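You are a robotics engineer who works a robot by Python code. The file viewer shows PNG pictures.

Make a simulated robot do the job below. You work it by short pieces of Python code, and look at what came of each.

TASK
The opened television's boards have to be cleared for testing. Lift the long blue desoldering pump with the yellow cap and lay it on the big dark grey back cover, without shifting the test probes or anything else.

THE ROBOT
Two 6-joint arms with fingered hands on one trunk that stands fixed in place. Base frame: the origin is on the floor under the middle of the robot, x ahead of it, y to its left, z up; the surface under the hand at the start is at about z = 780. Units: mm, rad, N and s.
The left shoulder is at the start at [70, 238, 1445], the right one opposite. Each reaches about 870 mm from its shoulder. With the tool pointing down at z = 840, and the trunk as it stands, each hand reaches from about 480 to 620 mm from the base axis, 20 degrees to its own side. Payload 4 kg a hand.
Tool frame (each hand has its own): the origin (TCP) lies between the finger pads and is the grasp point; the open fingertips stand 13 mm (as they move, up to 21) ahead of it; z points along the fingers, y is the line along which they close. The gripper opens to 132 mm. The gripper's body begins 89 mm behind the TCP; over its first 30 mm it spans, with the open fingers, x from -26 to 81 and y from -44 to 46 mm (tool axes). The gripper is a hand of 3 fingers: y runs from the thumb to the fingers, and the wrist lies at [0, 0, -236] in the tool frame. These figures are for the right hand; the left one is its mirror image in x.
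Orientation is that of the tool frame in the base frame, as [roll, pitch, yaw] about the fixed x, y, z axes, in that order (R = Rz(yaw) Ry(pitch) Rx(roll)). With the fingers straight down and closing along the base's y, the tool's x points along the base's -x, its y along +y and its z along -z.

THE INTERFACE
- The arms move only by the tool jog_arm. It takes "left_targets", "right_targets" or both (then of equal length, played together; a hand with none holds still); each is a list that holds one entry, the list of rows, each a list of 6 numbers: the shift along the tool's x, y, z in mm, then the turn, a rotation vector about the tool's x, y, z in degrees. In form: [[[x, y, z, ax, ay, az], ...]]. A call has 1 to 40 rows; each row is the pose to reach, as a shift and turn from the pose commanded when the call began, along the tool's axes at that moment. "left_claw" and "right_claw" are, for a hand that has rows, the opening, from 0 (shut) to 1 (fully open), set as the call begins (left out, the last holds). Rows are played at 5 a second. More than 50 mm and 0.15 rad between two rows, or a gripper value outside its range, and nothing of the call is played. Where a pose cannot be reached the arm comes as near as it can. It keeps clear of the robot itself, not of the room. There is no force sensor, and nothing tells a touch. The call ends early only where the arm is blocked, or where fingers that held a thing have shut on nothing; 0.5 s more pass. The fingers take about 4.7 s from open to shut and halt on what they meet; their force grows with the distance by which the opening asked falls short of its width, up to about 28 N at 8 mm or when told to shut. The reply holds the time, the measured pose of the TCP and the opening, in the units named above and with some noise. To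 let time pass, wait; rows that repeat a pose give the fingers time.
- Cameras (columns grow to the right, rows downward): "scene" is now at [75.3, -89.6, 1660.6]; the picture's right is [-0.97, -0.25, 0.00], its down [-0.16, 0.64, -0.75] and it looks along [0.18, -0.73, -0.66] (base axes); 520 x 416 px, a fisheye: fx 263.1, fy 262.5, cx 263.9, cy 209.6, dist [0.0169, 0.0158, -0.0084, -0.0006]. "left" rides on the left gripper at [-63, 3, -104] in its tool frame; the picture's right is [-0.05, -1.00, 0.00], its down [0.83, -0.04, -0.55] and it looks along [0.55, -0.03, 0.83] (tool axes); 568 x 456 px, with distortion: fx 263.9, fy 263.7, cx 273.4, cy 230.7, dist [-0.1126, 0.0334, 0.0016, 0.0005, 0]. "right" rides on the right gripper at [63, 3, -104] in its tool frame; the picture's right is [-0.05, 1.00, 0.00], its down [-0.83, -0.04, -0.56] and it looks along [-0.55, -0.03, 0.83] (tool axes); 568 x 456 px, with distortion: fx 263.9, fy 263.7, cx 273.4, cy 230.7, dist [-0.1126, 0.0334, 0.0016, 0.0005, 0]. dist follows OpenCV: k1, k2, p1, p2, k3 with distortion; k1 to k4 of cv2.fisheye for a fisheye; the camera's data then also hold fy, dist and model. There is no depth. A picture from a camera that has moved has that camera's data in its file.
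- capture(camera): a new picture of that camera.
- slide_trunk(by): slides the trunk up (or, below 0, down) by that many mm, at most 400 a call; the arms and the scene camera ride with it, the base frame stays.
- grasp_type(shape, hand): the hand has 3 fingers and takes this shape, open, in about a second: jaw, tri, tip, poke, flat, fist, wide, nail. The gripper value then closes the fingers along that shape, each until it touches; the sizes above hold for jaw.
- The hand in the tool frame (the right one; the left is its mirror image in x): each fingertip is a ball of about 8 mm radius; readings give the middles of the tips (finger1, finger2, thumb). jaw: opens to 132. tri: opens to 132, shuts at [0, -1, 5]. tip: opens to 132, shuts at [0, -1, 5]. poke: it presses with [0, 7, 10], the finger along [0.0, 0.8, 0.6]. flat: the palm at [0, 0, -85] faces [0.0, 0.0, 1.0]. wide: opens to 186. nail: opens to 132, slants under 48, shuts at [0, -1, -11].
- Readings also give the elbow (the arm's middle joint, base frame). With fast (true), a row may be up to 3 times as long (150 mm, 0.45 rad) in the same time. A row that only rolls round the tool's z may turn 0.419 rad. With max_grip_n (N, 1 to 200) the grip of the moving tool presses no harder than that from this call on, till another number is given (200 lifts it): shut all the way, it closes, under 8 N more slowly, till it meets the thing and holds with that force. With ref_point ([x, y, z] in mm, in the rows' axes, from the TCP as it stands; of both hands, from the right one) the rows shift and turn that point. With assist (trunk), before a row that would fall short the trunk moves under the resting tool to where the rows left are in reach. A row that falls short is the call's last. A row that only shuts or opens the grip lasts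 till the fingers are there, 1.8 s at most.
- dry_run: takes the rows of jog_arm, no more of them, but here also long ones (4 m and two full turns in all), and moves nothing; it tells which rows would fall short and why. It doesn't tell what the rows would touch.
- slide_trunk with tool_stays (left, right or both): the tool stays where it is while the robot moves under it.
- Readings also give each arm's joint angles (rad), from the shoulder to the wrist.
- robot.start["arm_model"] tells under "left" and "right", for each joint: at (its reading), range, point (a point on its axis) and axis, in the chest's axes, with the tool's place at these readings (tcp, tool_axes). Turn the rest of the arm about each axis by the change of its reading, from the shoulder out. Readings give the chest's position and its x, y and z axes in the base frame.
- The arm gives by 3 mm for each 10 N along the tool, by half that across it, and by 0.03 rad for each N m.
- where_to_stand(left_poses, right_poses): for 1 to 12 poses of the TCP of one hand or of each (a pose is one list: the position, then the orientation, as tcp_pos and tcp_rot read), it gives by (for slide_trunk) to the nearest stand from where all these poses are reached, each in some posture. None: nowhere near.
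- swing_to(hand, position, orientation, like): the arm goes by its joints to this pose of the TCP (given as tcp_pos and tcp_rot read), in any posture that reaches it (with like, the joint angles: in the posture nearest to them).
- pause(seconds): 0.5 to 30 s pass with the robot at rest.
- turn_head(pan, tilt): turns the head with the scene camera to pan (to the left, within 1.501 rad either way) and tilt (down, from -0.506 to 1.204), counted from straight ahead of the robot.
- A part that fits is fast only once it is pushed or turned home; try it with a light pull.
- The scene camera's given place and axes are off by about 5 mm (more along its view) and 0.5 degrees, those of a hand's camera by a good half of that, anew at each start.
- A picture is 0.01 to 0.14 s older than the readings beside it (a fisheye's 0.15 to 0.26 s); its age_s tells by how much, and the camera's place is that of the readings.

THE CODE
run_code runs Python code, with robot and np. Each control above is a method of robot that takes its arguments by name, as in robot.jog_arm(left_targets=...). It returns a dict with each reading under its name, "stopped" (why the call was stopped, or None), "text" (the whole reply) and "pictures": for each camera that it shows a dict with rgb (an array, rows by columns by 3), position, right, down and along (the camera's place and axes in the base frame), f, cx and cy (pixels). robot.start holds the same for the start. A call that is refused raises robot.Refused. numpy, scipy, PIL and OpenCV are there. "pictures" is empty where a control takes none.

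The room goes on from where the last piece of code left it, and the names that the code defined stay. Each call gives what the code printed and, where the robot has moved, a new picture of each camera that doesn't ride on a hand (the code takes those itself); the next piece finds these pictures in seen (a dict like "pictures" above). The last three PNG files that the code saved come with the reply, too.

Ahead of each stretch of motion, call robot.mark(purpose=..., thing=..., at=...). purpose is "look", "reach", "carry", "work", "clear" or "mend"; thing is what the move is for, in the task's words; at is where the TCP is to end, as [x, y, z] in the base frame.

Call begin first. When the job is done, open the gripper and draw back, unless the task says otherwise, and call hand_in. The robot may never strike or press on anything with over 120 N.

Request:
begin()

```text
The code runs in /workdir/runs/start0.
time: 0.0
left_tcp_pos: [544.7, 237.0, 957.8]
left_tcp_rot: [3.139, -0.001, 3.141]
left_width: 132.0
left_shape: jaw
left_fingertips: [[-11.8, 74.1, 4.7], [12.1, 74.2, 4.9], [0.3, -74.7, 4.5]]
left_joint angles: [0.417, 0.002, 0.0, 1.347, 0.002, -1.765, 1.571]
left_elbow: [226.9, 236.0, 1163.1]
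right_tcp_pos: [261.7, -810.8, 1055.4]
right_tcp_rot: [3.14, -0.002, -3.141]
right_width: 132.0
right_shape: jaw
right_fingertips: [[11.2, 73.6, 4.6], [-12.0, 73.9, 5.0], [0.5, -75.3, 4.2]]
right_joint angles: [-0.065, 1.332, 0.0, 0.656, 1.475, -1.342, -2.482]
right_elbow: [94.9, -550.9, 1367.9]
trunk travel left (down, up): [-891.0, 49.0]
chest position: [0.9, -2.5, 1445.4]
chest axes: [[1.0, 0.0002, -0.002], [-0.0002, 1.0, 0.0016], [0.002, -0.0016, 1.0]]
head pan, tilt: [-1.323, 0.717]
at 0 s; pictures: scene
```

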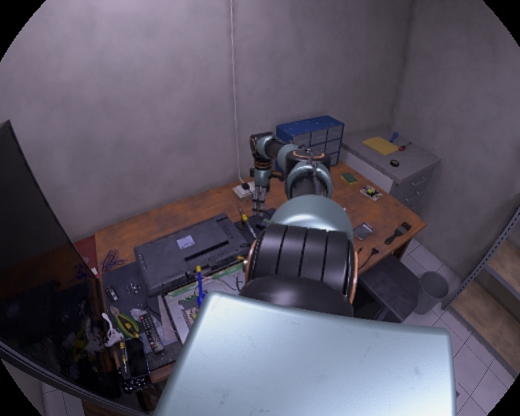

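```python
from PIL import Image
import cv2, json
print({k:v for k,v in robot.start.items() if k not in('pictures','text')})
P={}
for c in ['scene','left','right']:
    r=robot.capture(camera=c)
    p=r['pictures'][c]; P[c]=p
    print(c,{k:v for k,v in p.items() if k!='rgb'})
    im=Image.fromarray(p['rgb']); im.resize((im.width*2,im.height*2),Image.LANCZOS).save(f'{c}.png')
```

```text
{'stopped': None, 'time': 0.0, 'left_tcp_pos': [544.7, 237.0, 957.8], 'left_tcp_rot': [3.139, -0.001, 3.141], 'left_width': 132.0, 'left_shape': 'jaw', 'left_fingertips': [[-11.8, 74.1, 4.7], [12.1, 74.2, 4.9], [0.3, -74.7, 4.5]], 'left_joint angles': [0.417, 0.002, 0.0, 1.347, 0.002, -1.765, 1.571], 'left_elbow': [226.9, 236.0, 1163.1], 'right_tcp_pos': [261.7, -810.8, 1055.4], 'right_tcp_rot': [3.14, -0.002, -3.141], 'right_width': 132.0, 'right_shape': 'jaw', 'right_fingertips': [[11.2, 73.6, 4.6], [-12.0, 73.9, 5.0], [0.5, -75.3, 4.2]], 'right_joint angles': [-0.065, 1.332, 0.0, 0.656, 1.475, -1.342, -2.482], 'right_elbow': [94.9, -550.9, 1367.9], 'trunk travel left (down, up)': [-891.0, 49.0], 'chest position': [0.9, -2.5, 1445.4], 'chest axes': [[1.0, 0.0002, -0.002], [-0.0002, 1.0, 0.0016], [0.002, -0.0016, 1.0]], 'head pan, tilt': [-1.323, 0.717], 'arm_model': {'left': {'at': [0.41678, 0.00157, 0.0, 1.34827, 0.00175, -1.764, 1.57062], 'range': [[-1.15192, 2.96706], [-0.40143, 2.56563], [0.0, 0.0], [0.03491, 2.51327], [-2.86234, 2.86234], [-2.00713, 2.00713], [-3.00197, 3.00197]], 'point': [[67.2, 170.2, 0.3], [67.2, 240.0, 0.2], [106.3, 240.0, -87.7], [224.8, 240.1, -280.5], [329.7, 240.2, -290.2], [540.1, 240.3, -248.4], [540.2, 240.2, -303.4]], 'axis': [[0.0, -1.0, 0.0016], [0.9136, 0.0007, 0.4066], [0.0, 0.0, 0.0], [0.0007, -1.0, 0.0002], [-0.9808, -0.0007, -0.1949], [0.0003,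 -1.0, 0.0019], [-0.0029, 0.0019, 1.0]], 'slides': [False, False, False, False, False, False, False], 'tcp': [540.8, 239.8, -484.7], 'tool_axes': [[-1.0, -0.0001, -0.0029], [-0.0001, 1.0, -0.0019], [0.0029, -0.0019, -1.0]]}, 'right': {'at': [-0.0637, 1.33186, 0.0, 0.65624, 1.4748, -1.34216, -2.48186], 'range': [[-1.15192, 2.96706], [-0.40143, 2.56563], [0.0, 0.0], [0.03491, 2.51327], [-2.86234, 2.86234], [-2.00713, 2.00713], [-3.00197, 3.00197]], 'point': [[67.2, -165.5, 0.8], [67.2, -235.3, 1.0], [65.8, -328.8, -21.6], [92.3, -546.9, -76.1], [128.7, -642.4, -101.5], [256.9, -807.6, -149.5], [257.0, -807.7, -204.5]], 'axis': [[0.0, -1.0, 0.0016], [-0.9981, 0.0001, 0.0618], [0.0, 0.0, 0.0], [0.06, -0.2352, 0.9701], [0.5974, -0.7701, -0.2236], [-0.7903, -0.6128, -0.0008], [0.0025, -0.002, -1.0]], 'slides': [False, False, False, False, False, False, False], 'tcp': [257.5, -808.0, -385.8], 'tool_axes': [[-1.0, 0.0001, -0.0025], [0.0001, 1.0, -0.002], [0.0025, -0.002, -1.0]]}}}
scene {'position': array([  75.3,  -89.6, 1660.6]), 'right': array([-0.9694, -0.2455,  0.0015]), 'down': array([-0.1629,  0.6385, -0.7522]), 'along': array([ 0.1837, -0.7294, -0.6589]), 'f': 263.1, 'cx': 263.9, 'cy': 209.6, 'fy': 262.5, 'dist': array([ 0.0169,  0.0158, -0.0084, -0.0006]), 'model': 'fisheye', 'age_s': 0.228}
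left {'position': array([ 606. ,  238.6, 1062.3]), 'right': array([ 5.180e-02, -9.986e-01, -9.000e-04]), 'down': array([-0.8292, -0.0436,  0.5573]), 'along': array([-0.5565, -0.0281, -0.8303]), 'f': 263.9, 'cx': 273.4, 'cy': 230.7, 'fy': 263.7, 'dist': array([-0.1126,  0.0334,  0.0016,  0.0005,  0.    ]), 'model': 'radial', 'age_s': 0.041}
right {'position': array([ 199.8, -808.8, 1158.3]), 'right': array([0.0497, 0.9988, 0.0013]), 'down': array([ 0.8316, -0.0422,  0.5539]), 'along': array([ 0.5532, -0.0264, -0.8326]), 'f': 263.9, 'cx': 273.4, 'cy': 230.7, 'fy': 263.7, 'dist': array([-0.1126,  0.0334,  0.0016,  0.0005,  0.    ]), 'model': 'radial', 'age_s': 0.033}
at 0 s; pictures: scene.png, left.png, right.png
```

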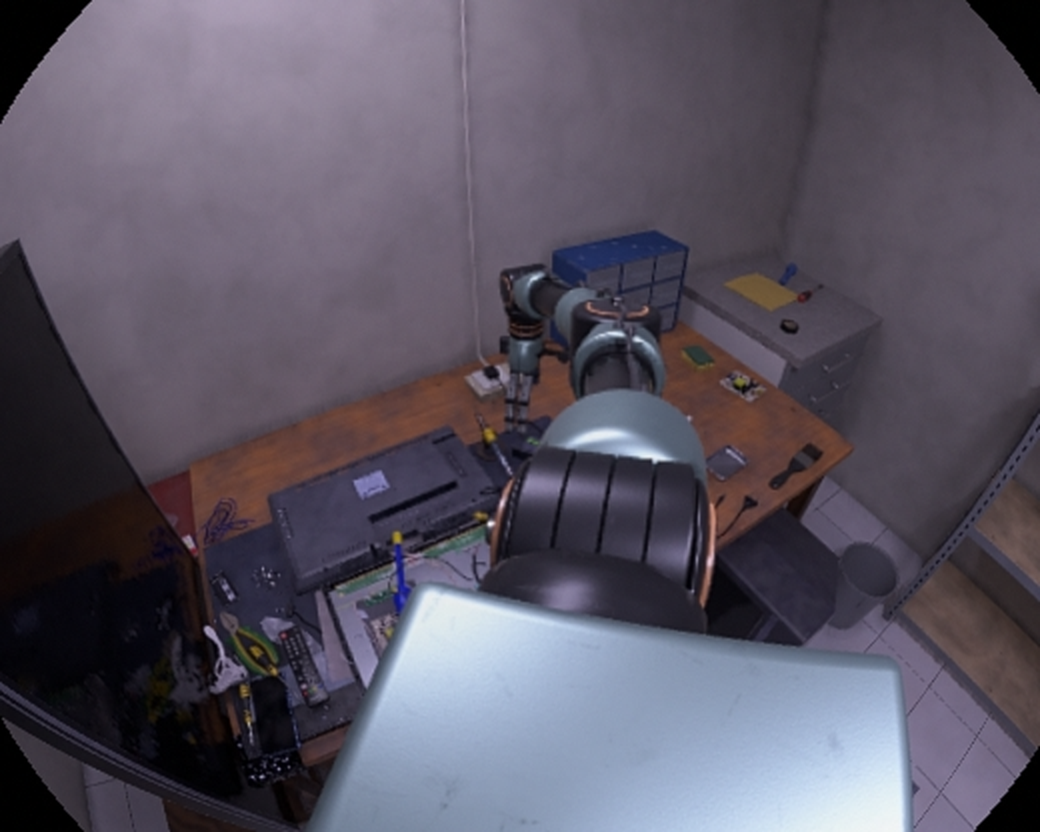

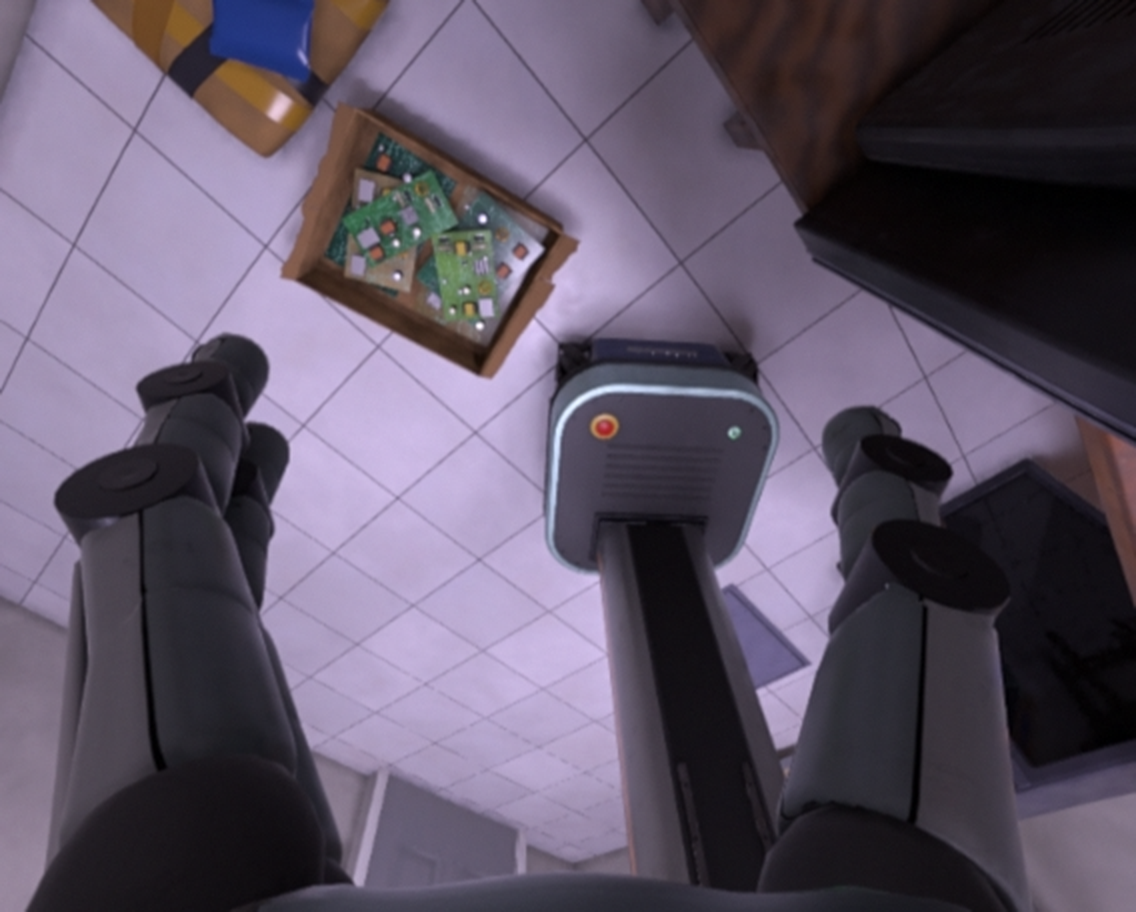

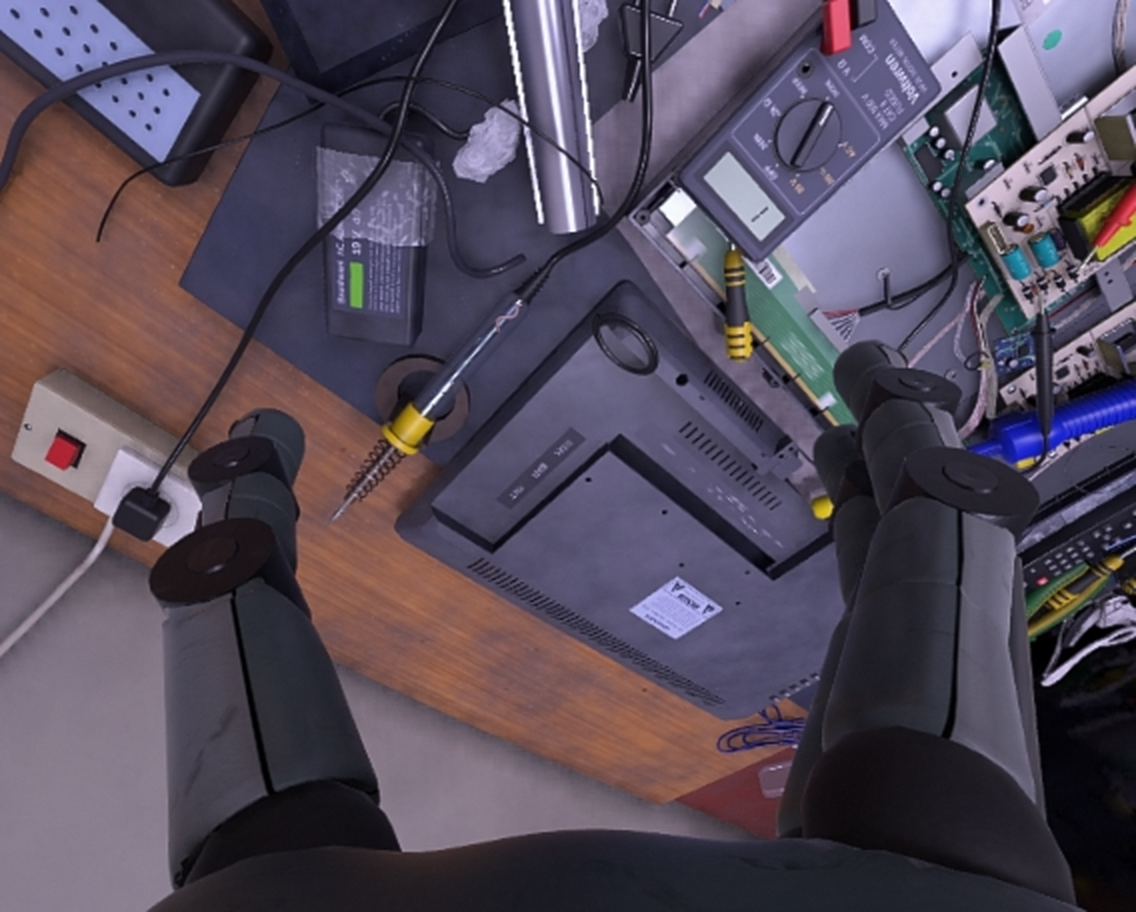

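```python
from scipy.spatial.transform import Rotation as Rot
def ray(p,u,v):
    K=np.array([[p['f'],0,p['cx']],[0,p['fy'],p['cy']],[0,0,1.]])
    pt=np.array([[[u,v]]],float)
    if p['model']=='fisheye': n=cv2.fisheye.undistortPoints(pt,K,np.array(p['dist'],float))[0,0]
    else: n=cv2.undistortPointsIter(pt,K,np.array(p['dist'],float),None,None,(3,100,1e-9))[0,0]
    d=n[0]*np.array(p['right'])+n[1]*np.array(p['down'])+np.array(p['along'])
    return np.array(p['position'],float),d/np.linalg.norm(d)
def atz(p,u,v,z):
    o,d=ray(p,u,v); return o+d*(z-o[2])/d[2]
def proj(p,X):
    X=np.atleast_2d(np.array(X,float))-p['position']
    C=np.stack([X@p['right'],X@p['down'],X@p['along']],1)
    K=np.array([[p['f'],0,p['cx']],[0,p['fy'],p['cy']],[0,0,1.]])
    if p['model']=='fisheye': return cv2.fisheye.projectPoints(C[None],np.zeros(3),np.zeros(3),K,np.array(p['dist'],float))[0].reshape(-1,2)
    return cv2.projectPoints(C,np.zeros(3),np.zeros(3),K,np.array(p['dist'],float))[0].reshape(-1,2)
def tri(*obs):
    A=np.zeros((3,3));b=np.zeros(3);rs=[ray(*o) for o in obs]
    for o,d in rs:
        M=np.eye(3)-np.outer(d,d);A+=M;b+=M@o
    X=np.linalg.solve(A,b)
    return X.round(1),[round(float(np.linalg.norm(np.cross(X-o,d))),1) for o,d in rs]
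from PIL import ImageDraw
def crop(p,box,s,name,gamma=1.0,grid=20,marks=None):
    a=p['rgb'].astype(float)/255
    im=Image.fromarray((a**gamma*255).astype(np.uint8)).crop(box)
    im=im.resize((im.width*s,im.height*s),Image.BICUBIC)
    d=ImageDraw.Draw(im)
    for x in range((box[0]//grid+1)*grid,box[2],grid):
        X=(x-box[0]+.5)*s; d.line([(X,0),(X,8)],fill='yellow'); d.text((X+2,8),str(x),fill='yellow')
    for y in range((box[1]//grid+1)*grid,box[3],grid):
        Y=(y-box[1]+.5)*s; d.line([(0,Y),(8,Y)],fill='yellow'); d.text((10,Y-4),str(y),fill='yellow')
    if marks is not None:
        for u,v in marks:
            X=(u-box[0]+.5)*s;Y=(v-box[1]+.5)*s; d.ellipse([X-3,Y-3,X+3,Y+3],outline='red')
    im.save(name)
crop(P['scene'],(90,190,290,390),5,'a.png',0.7)
crop(P['right'],(380,0,568,330),4,'b.png',0.8)
print(tri((P['scene'],198.7,268),(P['right'],411,253.5)))
```

```text
(array([ 465.8, -602.2,  838.8]), [0.6, 0.6])
at 0 s; pictures: a.png, b.png
```

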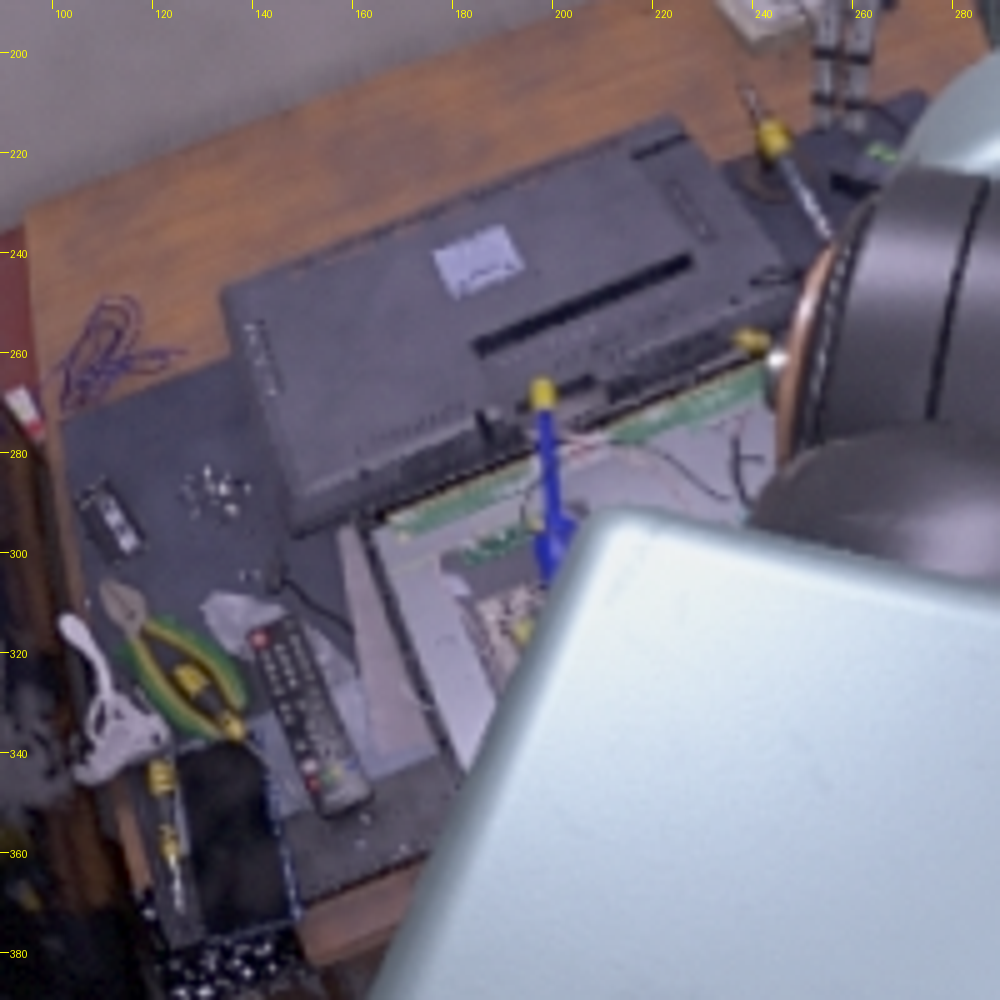

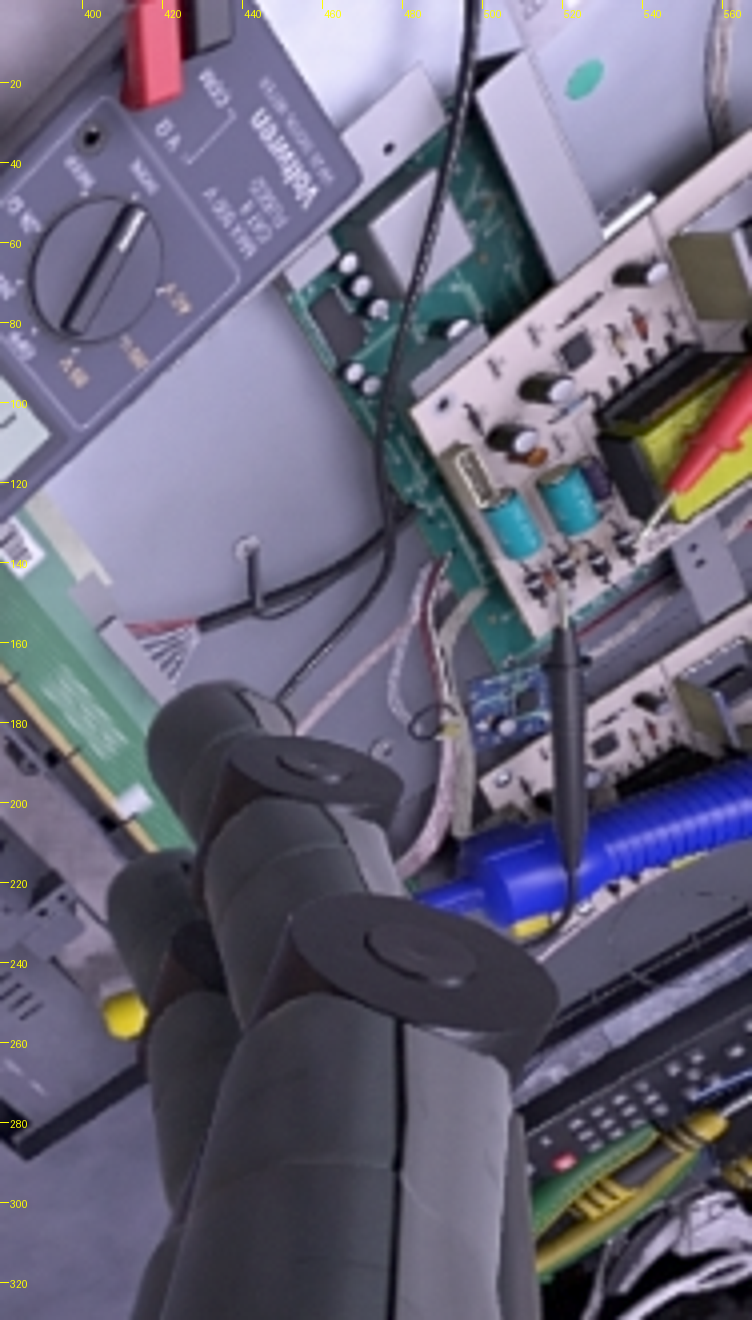

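```python
S,R0=P['scene'],P['right']
print('body start',tri((S,200,296),(R0,499,222)))
print('label',tri((S,185,241.5),(R0,338,304)))
print('step corner L',tri((S,184.5,258),(R0,386,289)))
print('step corner R',tri((S,227,240.5),(R0,305,223)))
print('yellow screwdriver',tri((S,238,257),(R0,369,174)))
print('iron yellow',tri((S,244,216.5),(R0,204,214)))
for z in (820,840,860):
    print(z,'pump edge',atz(R0,567,199,z),'probe tip',atz(R0,519,146,z),'probe end',atz(R0,522,218,z))
for n,uv in dict(a=(134,247),b=(224,212),c=(148,295),d=(250,250)).items(): print(n,atz(S,*uv,800))
for uv in [(9,121),(75,243),(100,280),(0,340),(150,412)]:
    print(uv,ray(S,*uv), atz(S,*uv,800))
```

```text
body start (array([ 407.3, -482.4,  847. ]), [0.1, 0.1])
label (array([ 577.5, -710.8,  841.2]), [1.9, 1.9])
step corner L (array([ 541.2, -629.4,  841.8]), [0.3, 0.3])
step corner R (array([ 407.2, -772.7,  832.6]), [1.8, 1.8])
yellow screwdriver (array([ 330.4, -692.4,  843. ]), [2.0, 2.0])
iron yellow (array([ 372.5, -910.5,  855.6]), [2.7, 2.7])
820 pump edge [ 387.13493396 -359.22716885  820.        ] probe tip [ 301.88307183 -477.86906807  820.        ] probe end [ 419.36796822 -416.52257516  820.        ]
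840 pump edge [ 376.05985657 -385.80552126  840.        ] probe tip [ 295.84800994 -497.43341521  840.        ] probe end [ 406.38730205 -439.71367329  840.        ]
860 pump edge [ 364.98477919 -412.38387368  860.        ] probe tip [ 289.81294805 -516.99776236  860.        ] probe end [ 393.40663589 -462.90477142  860.        ]
a [ 829.60969349 -641.20730122  800.        ]
b [ 502.06710638 -975.98664501  800.        ]
c [ 627.78262658 -441.47734487  800.        ]
d [ 308.34869302 -774.35388129  800.        ]
(9, 121) (array([  75.3,  -89.6, 1660.6]), array([ 0.91543605, -0.3744548 , -0.14751422])) [ 5415.96643919 -2274.17440959   800.        ]
(75, 243) (array([  75.3,  -89.6, 1660.6]), array([ 0.74915568, -0.31502884, -0.58268567])) [1181.76856493 -554.88314473  800.        ]
(100, 280) (array([  75.3,  -89.6, 1660.6]), array([ 0.65772573, -0.273679  , -0.70178107])) [ 881.87457174 -425.21485526  800.        ]
(0, 340) (array([  75.3,  -89.6, 1660.6]), array([ 0.79104311,  0.10878129, -0.60201116])) [1206.12903613   65.9073868   800.        ]
(150, 412) (array([  75.3,  -89.6, 1660.6]), array([ 0.37254594,  0.04575494, -0.92688511])) [421.20375132 -47.11717064 800.        ]
at 0 s; pictures: none, as the robot has not moved
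```

```python
robot.mark(purpose="look",thing="blue desoldering pump and test probes",at=[261.7,-810.8,1055.4])
r=robot.turn_head(pan=-0.6,tilt=0.95)
print(r['text'])
S1=robot.capture(camera='scene')['pictures']['scene']
print({k:v for k,v in S1.items() if k!='rgb'})
c=proj(S1,[[380,-480,840]])[0].astype(int);print(c)
crop(S1,(c[0]-90,c[1]-90,c[0]+90,c[1]+90),6,'a.png',0.7)
```

```text
time: 1.5
left_tcp_pos: [544.5, 236.6, 958.1]
left_tcp_rot: [3.139, -0.001, 3.141]
left_width: 132.0
left_shape: jaw
left_fingertips: [[-11.8, 74.1, 4.7], [12.1, 74.2, 4.9], [0.3, -74.7, 4.5]]
left_joint angles: [0.417, 0.0, 0.0, 1.349, 0.0, -1.766, 1.571]
left_elbow: [226.9, 236.0, 1163.1]
right_tcp_pos: [261.6, -811.2, 1055.5]
right_tcp_rot: [3.14, -0.003, -3.141]
right_width: 132.0
right_shape: jaw
right_fingertips: [[11.2, 73.6, 4.6], [-12.0, 73.9, 5.0], [0.5, -75.3, 4.2]]
right_joint angles: [-0.045, 1.326, 0.0, 0.648, 1.457, -1.351, -2.487]
right_elbow: [96.8, -546.0, 1365.2]
trunk travel left (down, up): [-891.0, 49.0]
chest position: [0.9, -2.5, 1445.4]
chest axes: [[1.0, 0.0, -0.002], [0.0, 1.0, 0.0016], [0.002, -0.0016, 1.0]]
head pan, tilt: [-0.6, 0.951]
{'position': array([ 116.5,  -45.9, 1641.4]), 'right': array([-5.643e-01, -8.256e-01, -3.000e-04]), 'down': array([-0.6729,  0.4601, -0.5792]), 'along': array([ 0.4783, -0.3266, -0.8152]), 'f': 263.1, 'cx': 263.9, 'cy': 209.6, 'fy': 262.5, 'dist': array([ 0.0169,  0.0158, -0.0084, -0.0006]), 'model': 'fisheye', 'age_s': 0.237}
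[322 233]
at 1 s; pictures: scene, a.png
```

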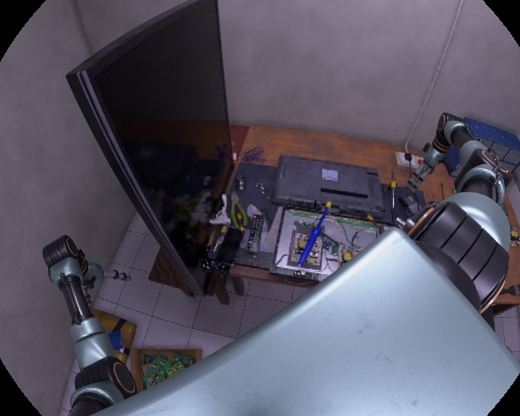

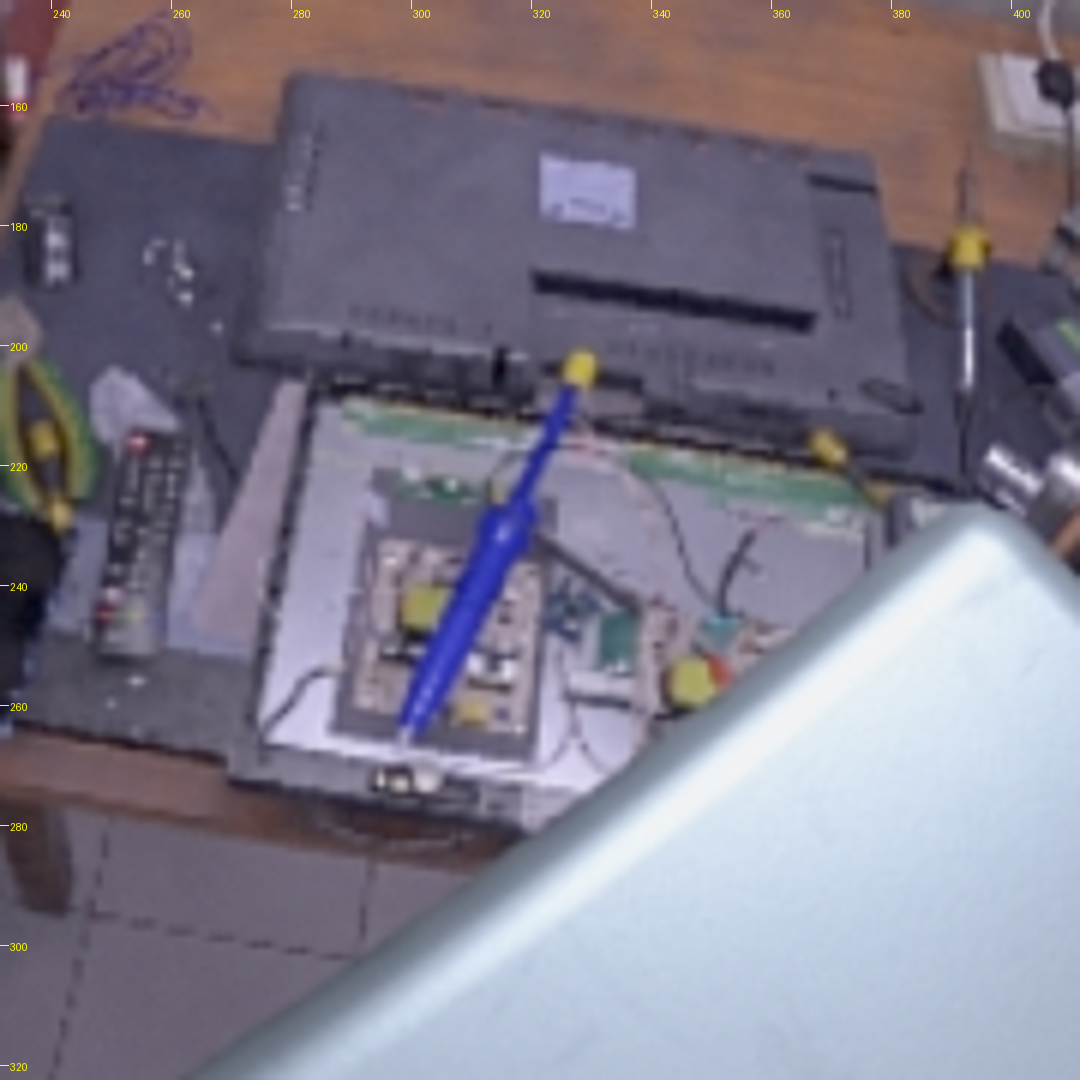

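```python
print('cap',tri((S1,328,203.5),(R0,411,253.5)))
print('body start',tri((S1,317,227),(R0,499,222)))
print('probe rear',tri((S1,320.5,232),(R0,522,218)))
print('probe collar',tri((S1,335,244),(R0,521,164)))
print('label',tri((S1,329,174),(R0,338,304)))
print('stepL',tri((S1,320,187.5),(R0,386,289)))
for z in (830,850,870): print(z,atz(S1,298.5,265,z),atz(S1,317,227,z))
# average several captures to lower the grain
def avg(cam,n=6):
    ps=[robot.capture(camera=cam)['pictures'][cam] for _ in range(n)]
    p=dict(ps[-1]); p['rgb']=np.mean([q['rgb'] for q in ps],0).astype(np.uint8)
    for k in ('position','right','down','along'): p[k]=np.mean([q[k] for q in ps],0)
    return p
S1=avg('scene');R1=avg('right')
crop(S1,(280,195,360,275),12,'a.png',0.7,10)
crop(R1,(460,130,568,260),9,'b.png',0.7,10)
M=robot.start['arm_model']['right']
def fk(q,chest=np.array([0.9,-2.5,1445.4])):
    Rm=np.eye(3);t=np.zeros(3);pts=[]
    for i in range(7):
        a=np.array(M['axis'][i]);p=np.array(M['point'][i])
        pts.append(Rm@p+t+chest)
        if np.linalg.norm(a)<.5: continue
        Ri=Rot.from_rotvec(a/np.linalg.norm(a)*(q[i]-M['at'][i])).as_matrix()
        t=t+Rm@(p-Ri@p);Rm=Rm@Ri
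    return Rm@np.array(M['tcp'])+t+chest,Rm@np.array(M['tool_axes']).T,np.array(pts)
print(fk(r['right_joint angles']))
```

```text
cap (array([ 475.2, -595.7,  828.9]), [0.3, 0.3])
body start (array([ 411.2, -479. ,  844.2]), [1.6, 1.6])
probe rear (array([ 387. , -467.6,  863.1]), [3.8, 3.8])
probe collar (array([ 320.6, -486.7,  843.8]), [1.7, 1.7])
label (array([ 588.6, -707.4,  830.7]), [0.9, 0.9])
stepL (array([ 554.2, -622.9,  830.4]), [0.3, 0.3])
830 [ 339.01427135 -337.94251353  830.        ] [ 418.0976309  -487.31127959  830.        ]
850 [ 333.52957154 -330.7440291   850.        ] [ 410.66362471 -476.431041    850.        ]
870 [ 328.04487173 -323.54554466  870.        ] [ 403.22961853 -465.55080241  870.        ]
(array([ 258.25414849, -810.5854782 , 1059.58666305]), array([[-1.00000288e+00, -7.05074134e-04,  9.09001233e-05],
       [-7.00091797e-04,  1.00000174e+00, -1.85718470e-04],
       [-9.05699030e-05, -1.86031935e-04, -1.00000510e+00]]), array([[  68.1       , -168.        , 1446.2       ],
       [  68.09834851, -237.80000002, 1446.39998456],
       [  67.10038297, -331.16574193, 1423.23077432],
       [  94.56630917, -548.95203012, 1367.95993593],
       [ 130.60030428, -644.61378975, 1342.64691676],
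       [ 258.22342518, -810.61439288, 1295.88775964],
       [ 258.19096854, -810.61444493, 1240.8875874 ]]))
at 1 s; pictures: a.png, b.png
```

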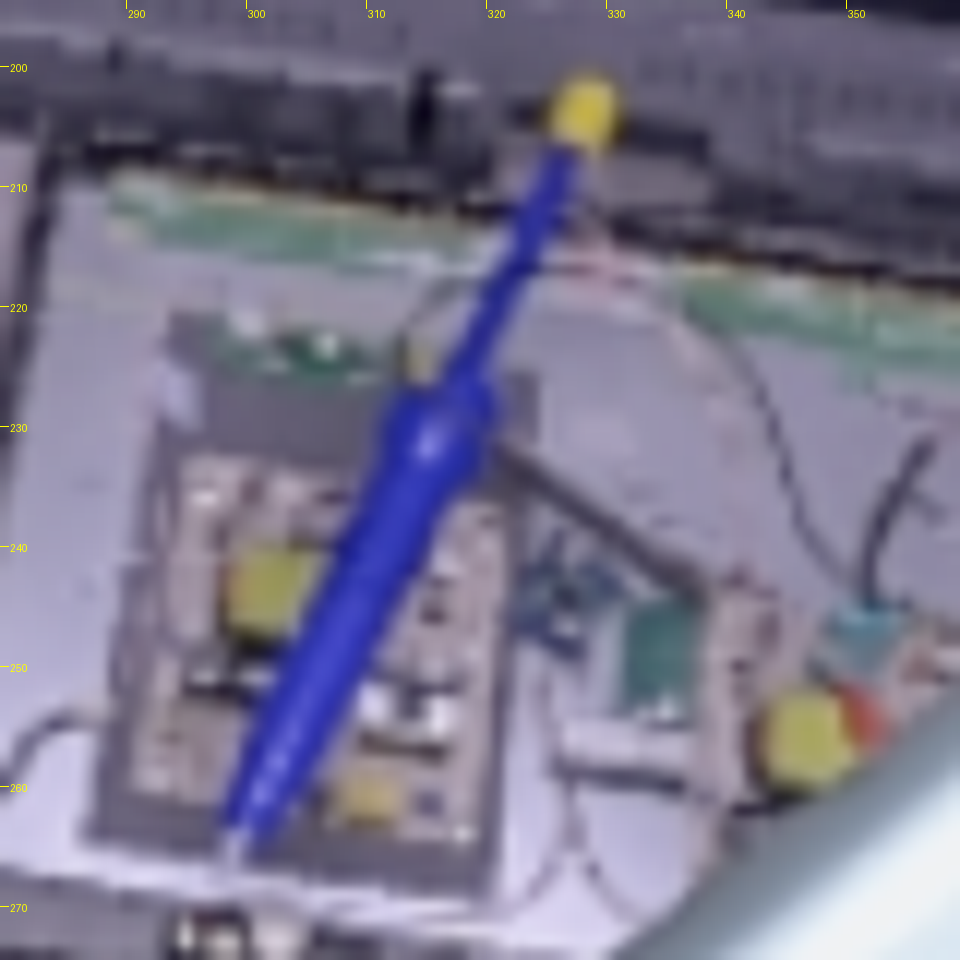

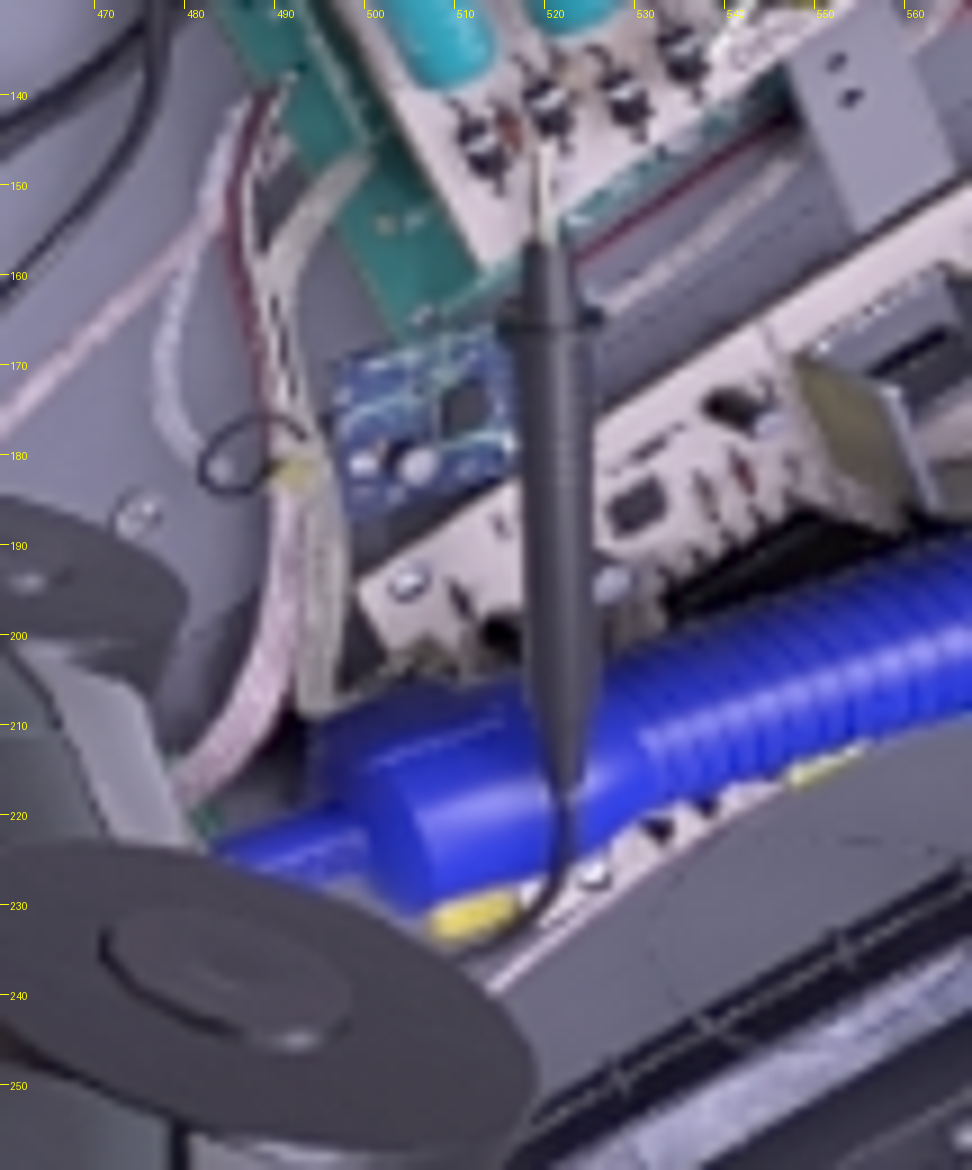

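```python
def ortho(p,z,xr,yr,s,name,gamma=.7,step=50,marks=None):
    xs=np.arange(xr[0],xr[1],1/s);ys=np.arange(yr[1],yr[0],-1/s)
    X,Y=np.meshgrid(xs,ys);pts=np.stack([X.ravel(),Y.ravel(),np.full(X.size,z)],1)
    uv=proj(p,pts).astype(np.float32).reshape(*X.shape,2)
    im=cv2.remap(p['rgb'],uv[...,0],uv[...,1],cv2.INTER_CUBIC)
    im=Image.fromarray(((im/255.)**gamma*255).astype(np.uint8));d=ImageDraw.Draw(im)
    for x in range(int(np.ceil(xr[0]/step))*step,xr[1],step):
        d.text(((x-xr[0])*s+2,2),str(x),fill='yellow')
        for y in range(int(np.ceil(yr[0]/step))*step,yr[1],step):
            a,b=(x-xr[0])*s,(yr[1]-y)*s;d.line([a-3,b,a+3,b],fill='yellow');d.line([a,b-3,a,b+3],fill='yellow')
            d.text((2,b),str(y),fill='yellow')
    if marks is not None:
        for m in marks:
            a,b=(m[0]-xr[0])*s,(yr[1]-m[1])*s; rr=(m[2] if len(m)==3 else 2)*s
            d.ellipse([a-rr,b-rr,a+rr,b+rr],outline='red')
    im.save(name)
ortho(S1,832,(200,850),(-980,-260),1.5,'a.png')
ortho(R1,832,(200,850),(-980,-260),1.5,'b.png')
from scipy.optimize import least_squares
rng=np.array(M['range']);idx=[0,1,3,4,5,6]
def ik(pos,Rm,q0,dz=0):
    ch=np.array([0.9,-2.5,1445.4+dz])
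    def f(x):
        q=np.zeros(7);q[idx]=x;p,Rr,_=fk(q,ch)
        return np.r_[p-pos,200*Rot.from_matrix(Rr@Rm.T).as_rotvec()]
    s=least_squares(f,np.clip(np.array(q0)[idx],rng[idx,0]+1e-3,rng[idx,1]-1e-3),bounds=(rng[idx,0],rng[idx,1]))
    q=np.zeros(7);q[idx]=s.x;return q,np.linalg.norm(s.fun)
Rd=np.diag([-1.,1,-1])
def Ryaw(d): return Rot.from_euler('z',d,degrees=True).as_matrix()@Rd
q0=r['right_joint angles']
for yaw in (-62,118):
    q=q0
    for t in np.linspace(0,1,6):
        q,e=ik(np.array([261.7,-811,1055])*(1-t)+t*np.array([372,-405,980]),Ryaw(yaw*t),q);print(yaw,t.round(1),q.round(2),round(e,1),fk(q)[2][3].round())
    q,e=ik(np.array([372,-405,850]),Ryaw(yaw),q);print(q.round(2),e)
```

```text
-62 0.0 [ 0.04  1.29  0.    0.61  1.37 -1.37 -2.5 ] 0.0 [ 102. -546. 1360.]
-62 0.2 [-0.65  1.57  0.    1.05  1.94 -1.06 -1.98] 12.4 [  92. -558. 1429.]
-62 0.4 [-0.63  1.57  0.    1.34  1.75 -1.04 -1.43] 21.7 [  92. -558. 1429.]
-62 0.6 [-0.64  1.57  0.    1.64  1.53 -0.98 -0.85] 13.4 [  92. -558. 1429.]
-62 0.8 [-0.39  1.21  0.    1.84  1.12 -1.29 -0.44] 0.0 [  53. -538. 1330.]
-62 1.0 [-0.17  0.75  0.    1.91  0.75 -1.66 -0.26] 0.0 [  59. -458. 1211.]
[-0.12  0.48  0.    1.53  0.48 -1.42 -0.51] 1.757762487682809e-13
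118 0.0 [ 0.04  1.29  0.    0.61  1.37 -1.37 -2.5 ] 0.0 [ 102. -546. 1360.]
118 0.2 [-0.65  1.57  0.    1.05  1.94 -1.06 -2.61] 12.4 [  92. -558. 1429.]
118 0.4 [-0.63  1.57  0.    1.34  1.75 -1.04 -2.69] 21.7 [  92. -558. 1429.]
118 0.6 [-0.64  1.57  0.    1.64  1.53 -0.98 -2.73] 13.3 [  92. -558. 1429.]
118 0.8 [-0.92  1.94  0.    1.84  1.57 -0.6  -2.76] 0.0 [ 177. -537. 1492.]
118 1.0 [-1.14  2.39  0.    1.91  1.54 -0.29 -2.73] 0.0 [ 293. -457. 1519.]
[-1.15  2.08  0.    1.92  1.1  -0.25 -2.59] 114.54252555455254
at 1 s; pictures: a.png, b.png
```

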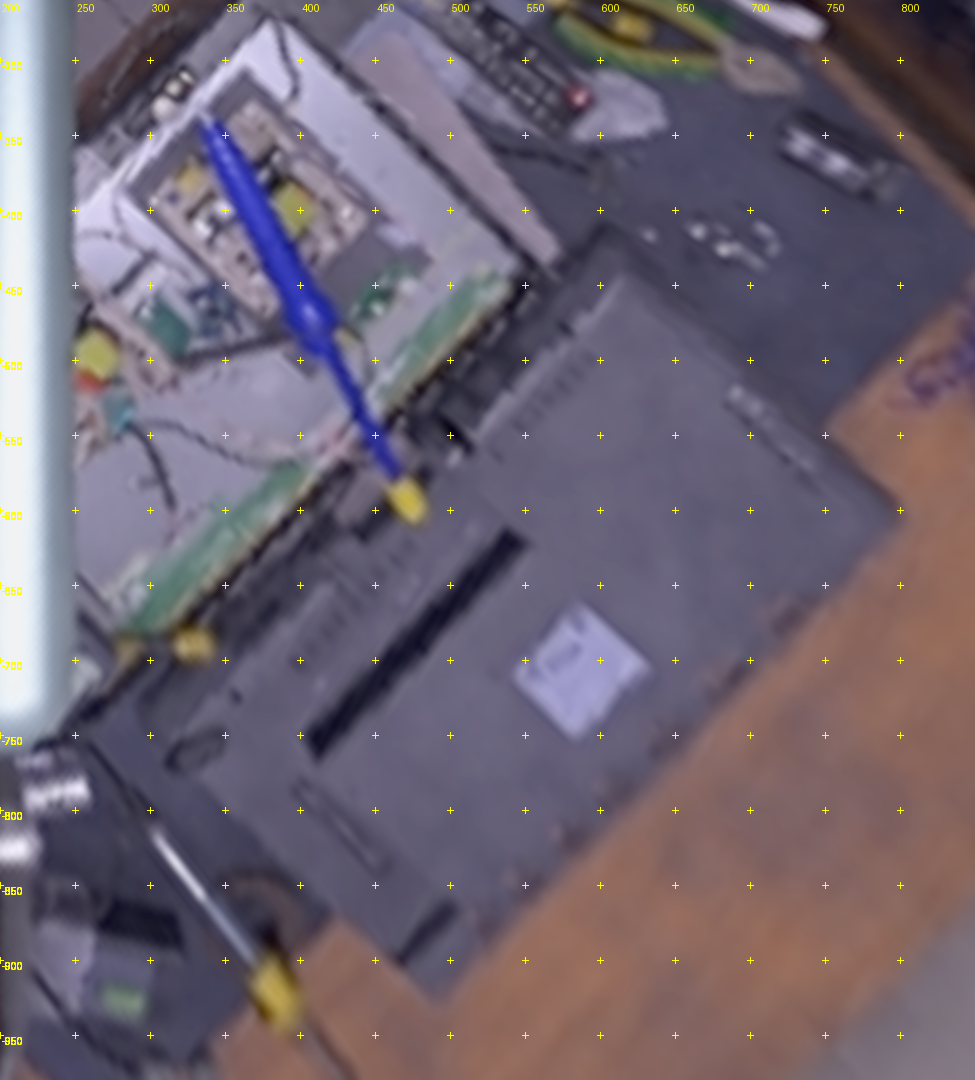

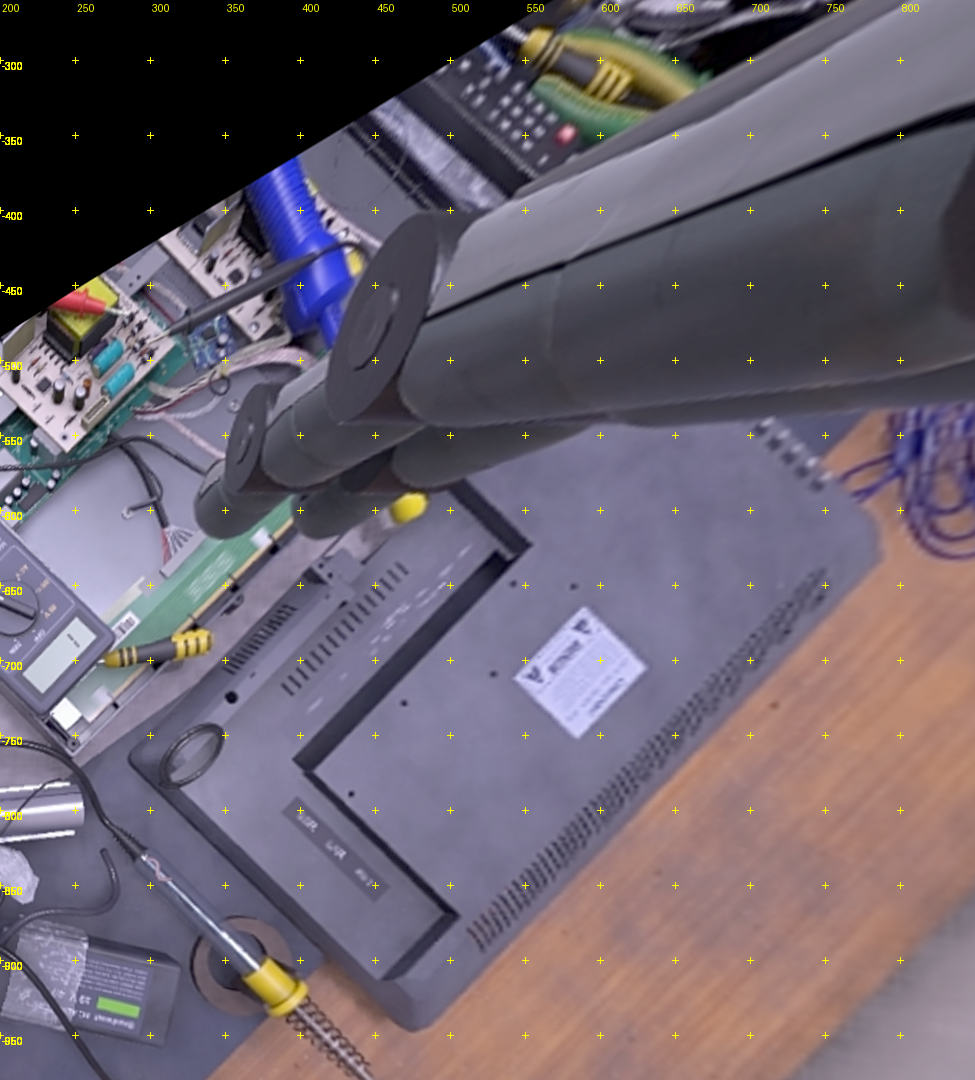

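```python
from scipy.spatial.transform import Slerp
from scipy.interpolate import CubicSpline
cmd=[np.array([261.7,-811.0,1055.4]),Rot.from_euler('xyz',[3.14,-0.002,-3.141]).as_matrix()]
def rows_of(poses):
    return [list(map(float,np.r_[cmd[1].T@(np.array(p)-cmd[0]),Rot.from_matrix(cmd[1].T@Rm).as_rotvec(degrees=True)])) for p,Rm in poses]
def show(r):
    print({k:r[k] for k in ('time','stopped','right_tcp_pos','right_tcp_rot','right_width','right_fingertips','right_joint angles','right_elbow','chest position')})
def play(poses,**kw):
    global last
    last=robot.jog_arm(right_targets=[rows_of(poses)],**kw)
    cmd[0],cmd[1]=np.array(poses[-1][0],float),poses[-1][1]
    show(last);return last
def bez(pts,t):
    pts=[np.array(p,float) for p in pts]
    while len(pts)>1: pts=[a*(1-t)+b*t for a,b in zip(pts,pts[1:])]
    return pts[0]
ps=[(bez([cmd[0],[385,-670,1020],[385,-510,1000]],t),Ryaw(-48*t)) for t in np.linspace(0,1,11)[1:]]
d=robot.dry_run(right_targets=[rows_of(ps)]);print(d['text'])
q=q0
for p,Rm in ps:
    q,e=ik(p,Rm,q);print(q.round(2),round(e,1))
```

```text
every row is in reach
right fingertips at the last pose, as now bent (base frame): [[431.0, -450.0, 996.0], [447.0, -468.0, 996.0], [328.0, -559.0, 997.0]]
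[-0.14  1.33  0.    0.81  1.5  -1.31 -2.26] 0.0
[-0.23  1.36  0.    0.95  1.53 -1.27 -2.04] 0.0
[-0.26  1.36  0.    1.07  1.51 -1.25 -1.84] 0.0
[-0.26  1.34  0.    1.18  1.46 -1.25 -1.64] 0.0
[-0.25  1.31  0.    1.27  1.4  -1.26 -1.45] 0.0
[-0.23  1.27  0.    1.36  1.33 -1.29 -1.28] 0.0
[-0.21  1.23  0.    1.45  1.25 -1.33 -1.1 ] 0.0
[-0.19  1.17  0.    1.53  1.18 -1.37 -0.94] 0.0
[-0.17  1.11  0.    1.61  1.11 -1.42 -0.78] 0.0
[-0.16  1.05  0.    1.69  1.04 -1.47 -0.63] 0.0
at 1 s; pictures: scene
```

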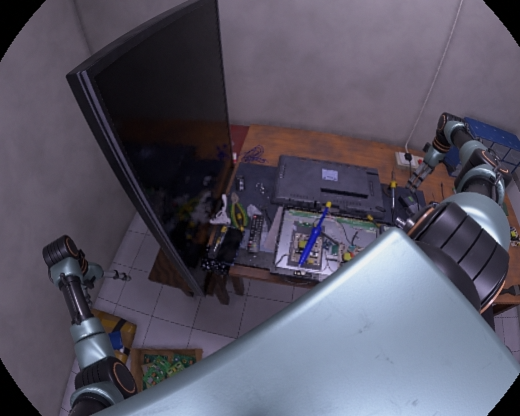

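```python
robot.mark(purpose="reach",thing="blue desoldering pump",at=[385,-510,1000])
play(ps,right_claw=0.8)
R2=avg('right')
print({k:v for k,v in R2.items() if k!='rgb'})
crop(R2,(0,0,568,456),2,'a.png',0.8,50)
c=proj(R2,[[400,-480,850]])[0].astype(int)
crop(R2,(c[0]-130,0,c[0]+110,240),4,'b.png',0.8,20)
```

```text
{'time': 4.6, 'stopped': None, 'right_tcp_pos': [383.1, -507.9, 1001.6], 'right_tcp_rot': [-3.14, 0.002, 2.302], 'right_width': 103.6, 'right_fingertips': [[11.8, 59.5, 4.8], [-11.6, 59.7, 5.3], [-0.4, -62.1, 3.8]], 'right_joint angles': [-0.211, 1.1, 0.0, 1.723, 1.075, -1.428, -0.593], 'right_elbow': [70.0, -522.2, 1298.1], 'chest position': [3.1, -0.8, 1444.5]}
{'position': array([ 344.2, -459.7, 1105.6]), 'right': array([ 7.776e-01,  6.287e-01, -5.000e-04]), 'down': array([ 0.5227, -0.6463,  0.5559]), 'along': array([ 0.3492, -0.4326, -0.8313]), 'f': 263.9, 'cx': 273.4, 'cy': 230.7, 'fy': 263.7, 'dist': array([-0.1126,  0.0334,  0.0016,  0.0005,  0.    ]), 'model': 'radial', 'age_s': 0.025}
at 5 s; pictures: scene, a.png, b.png
```

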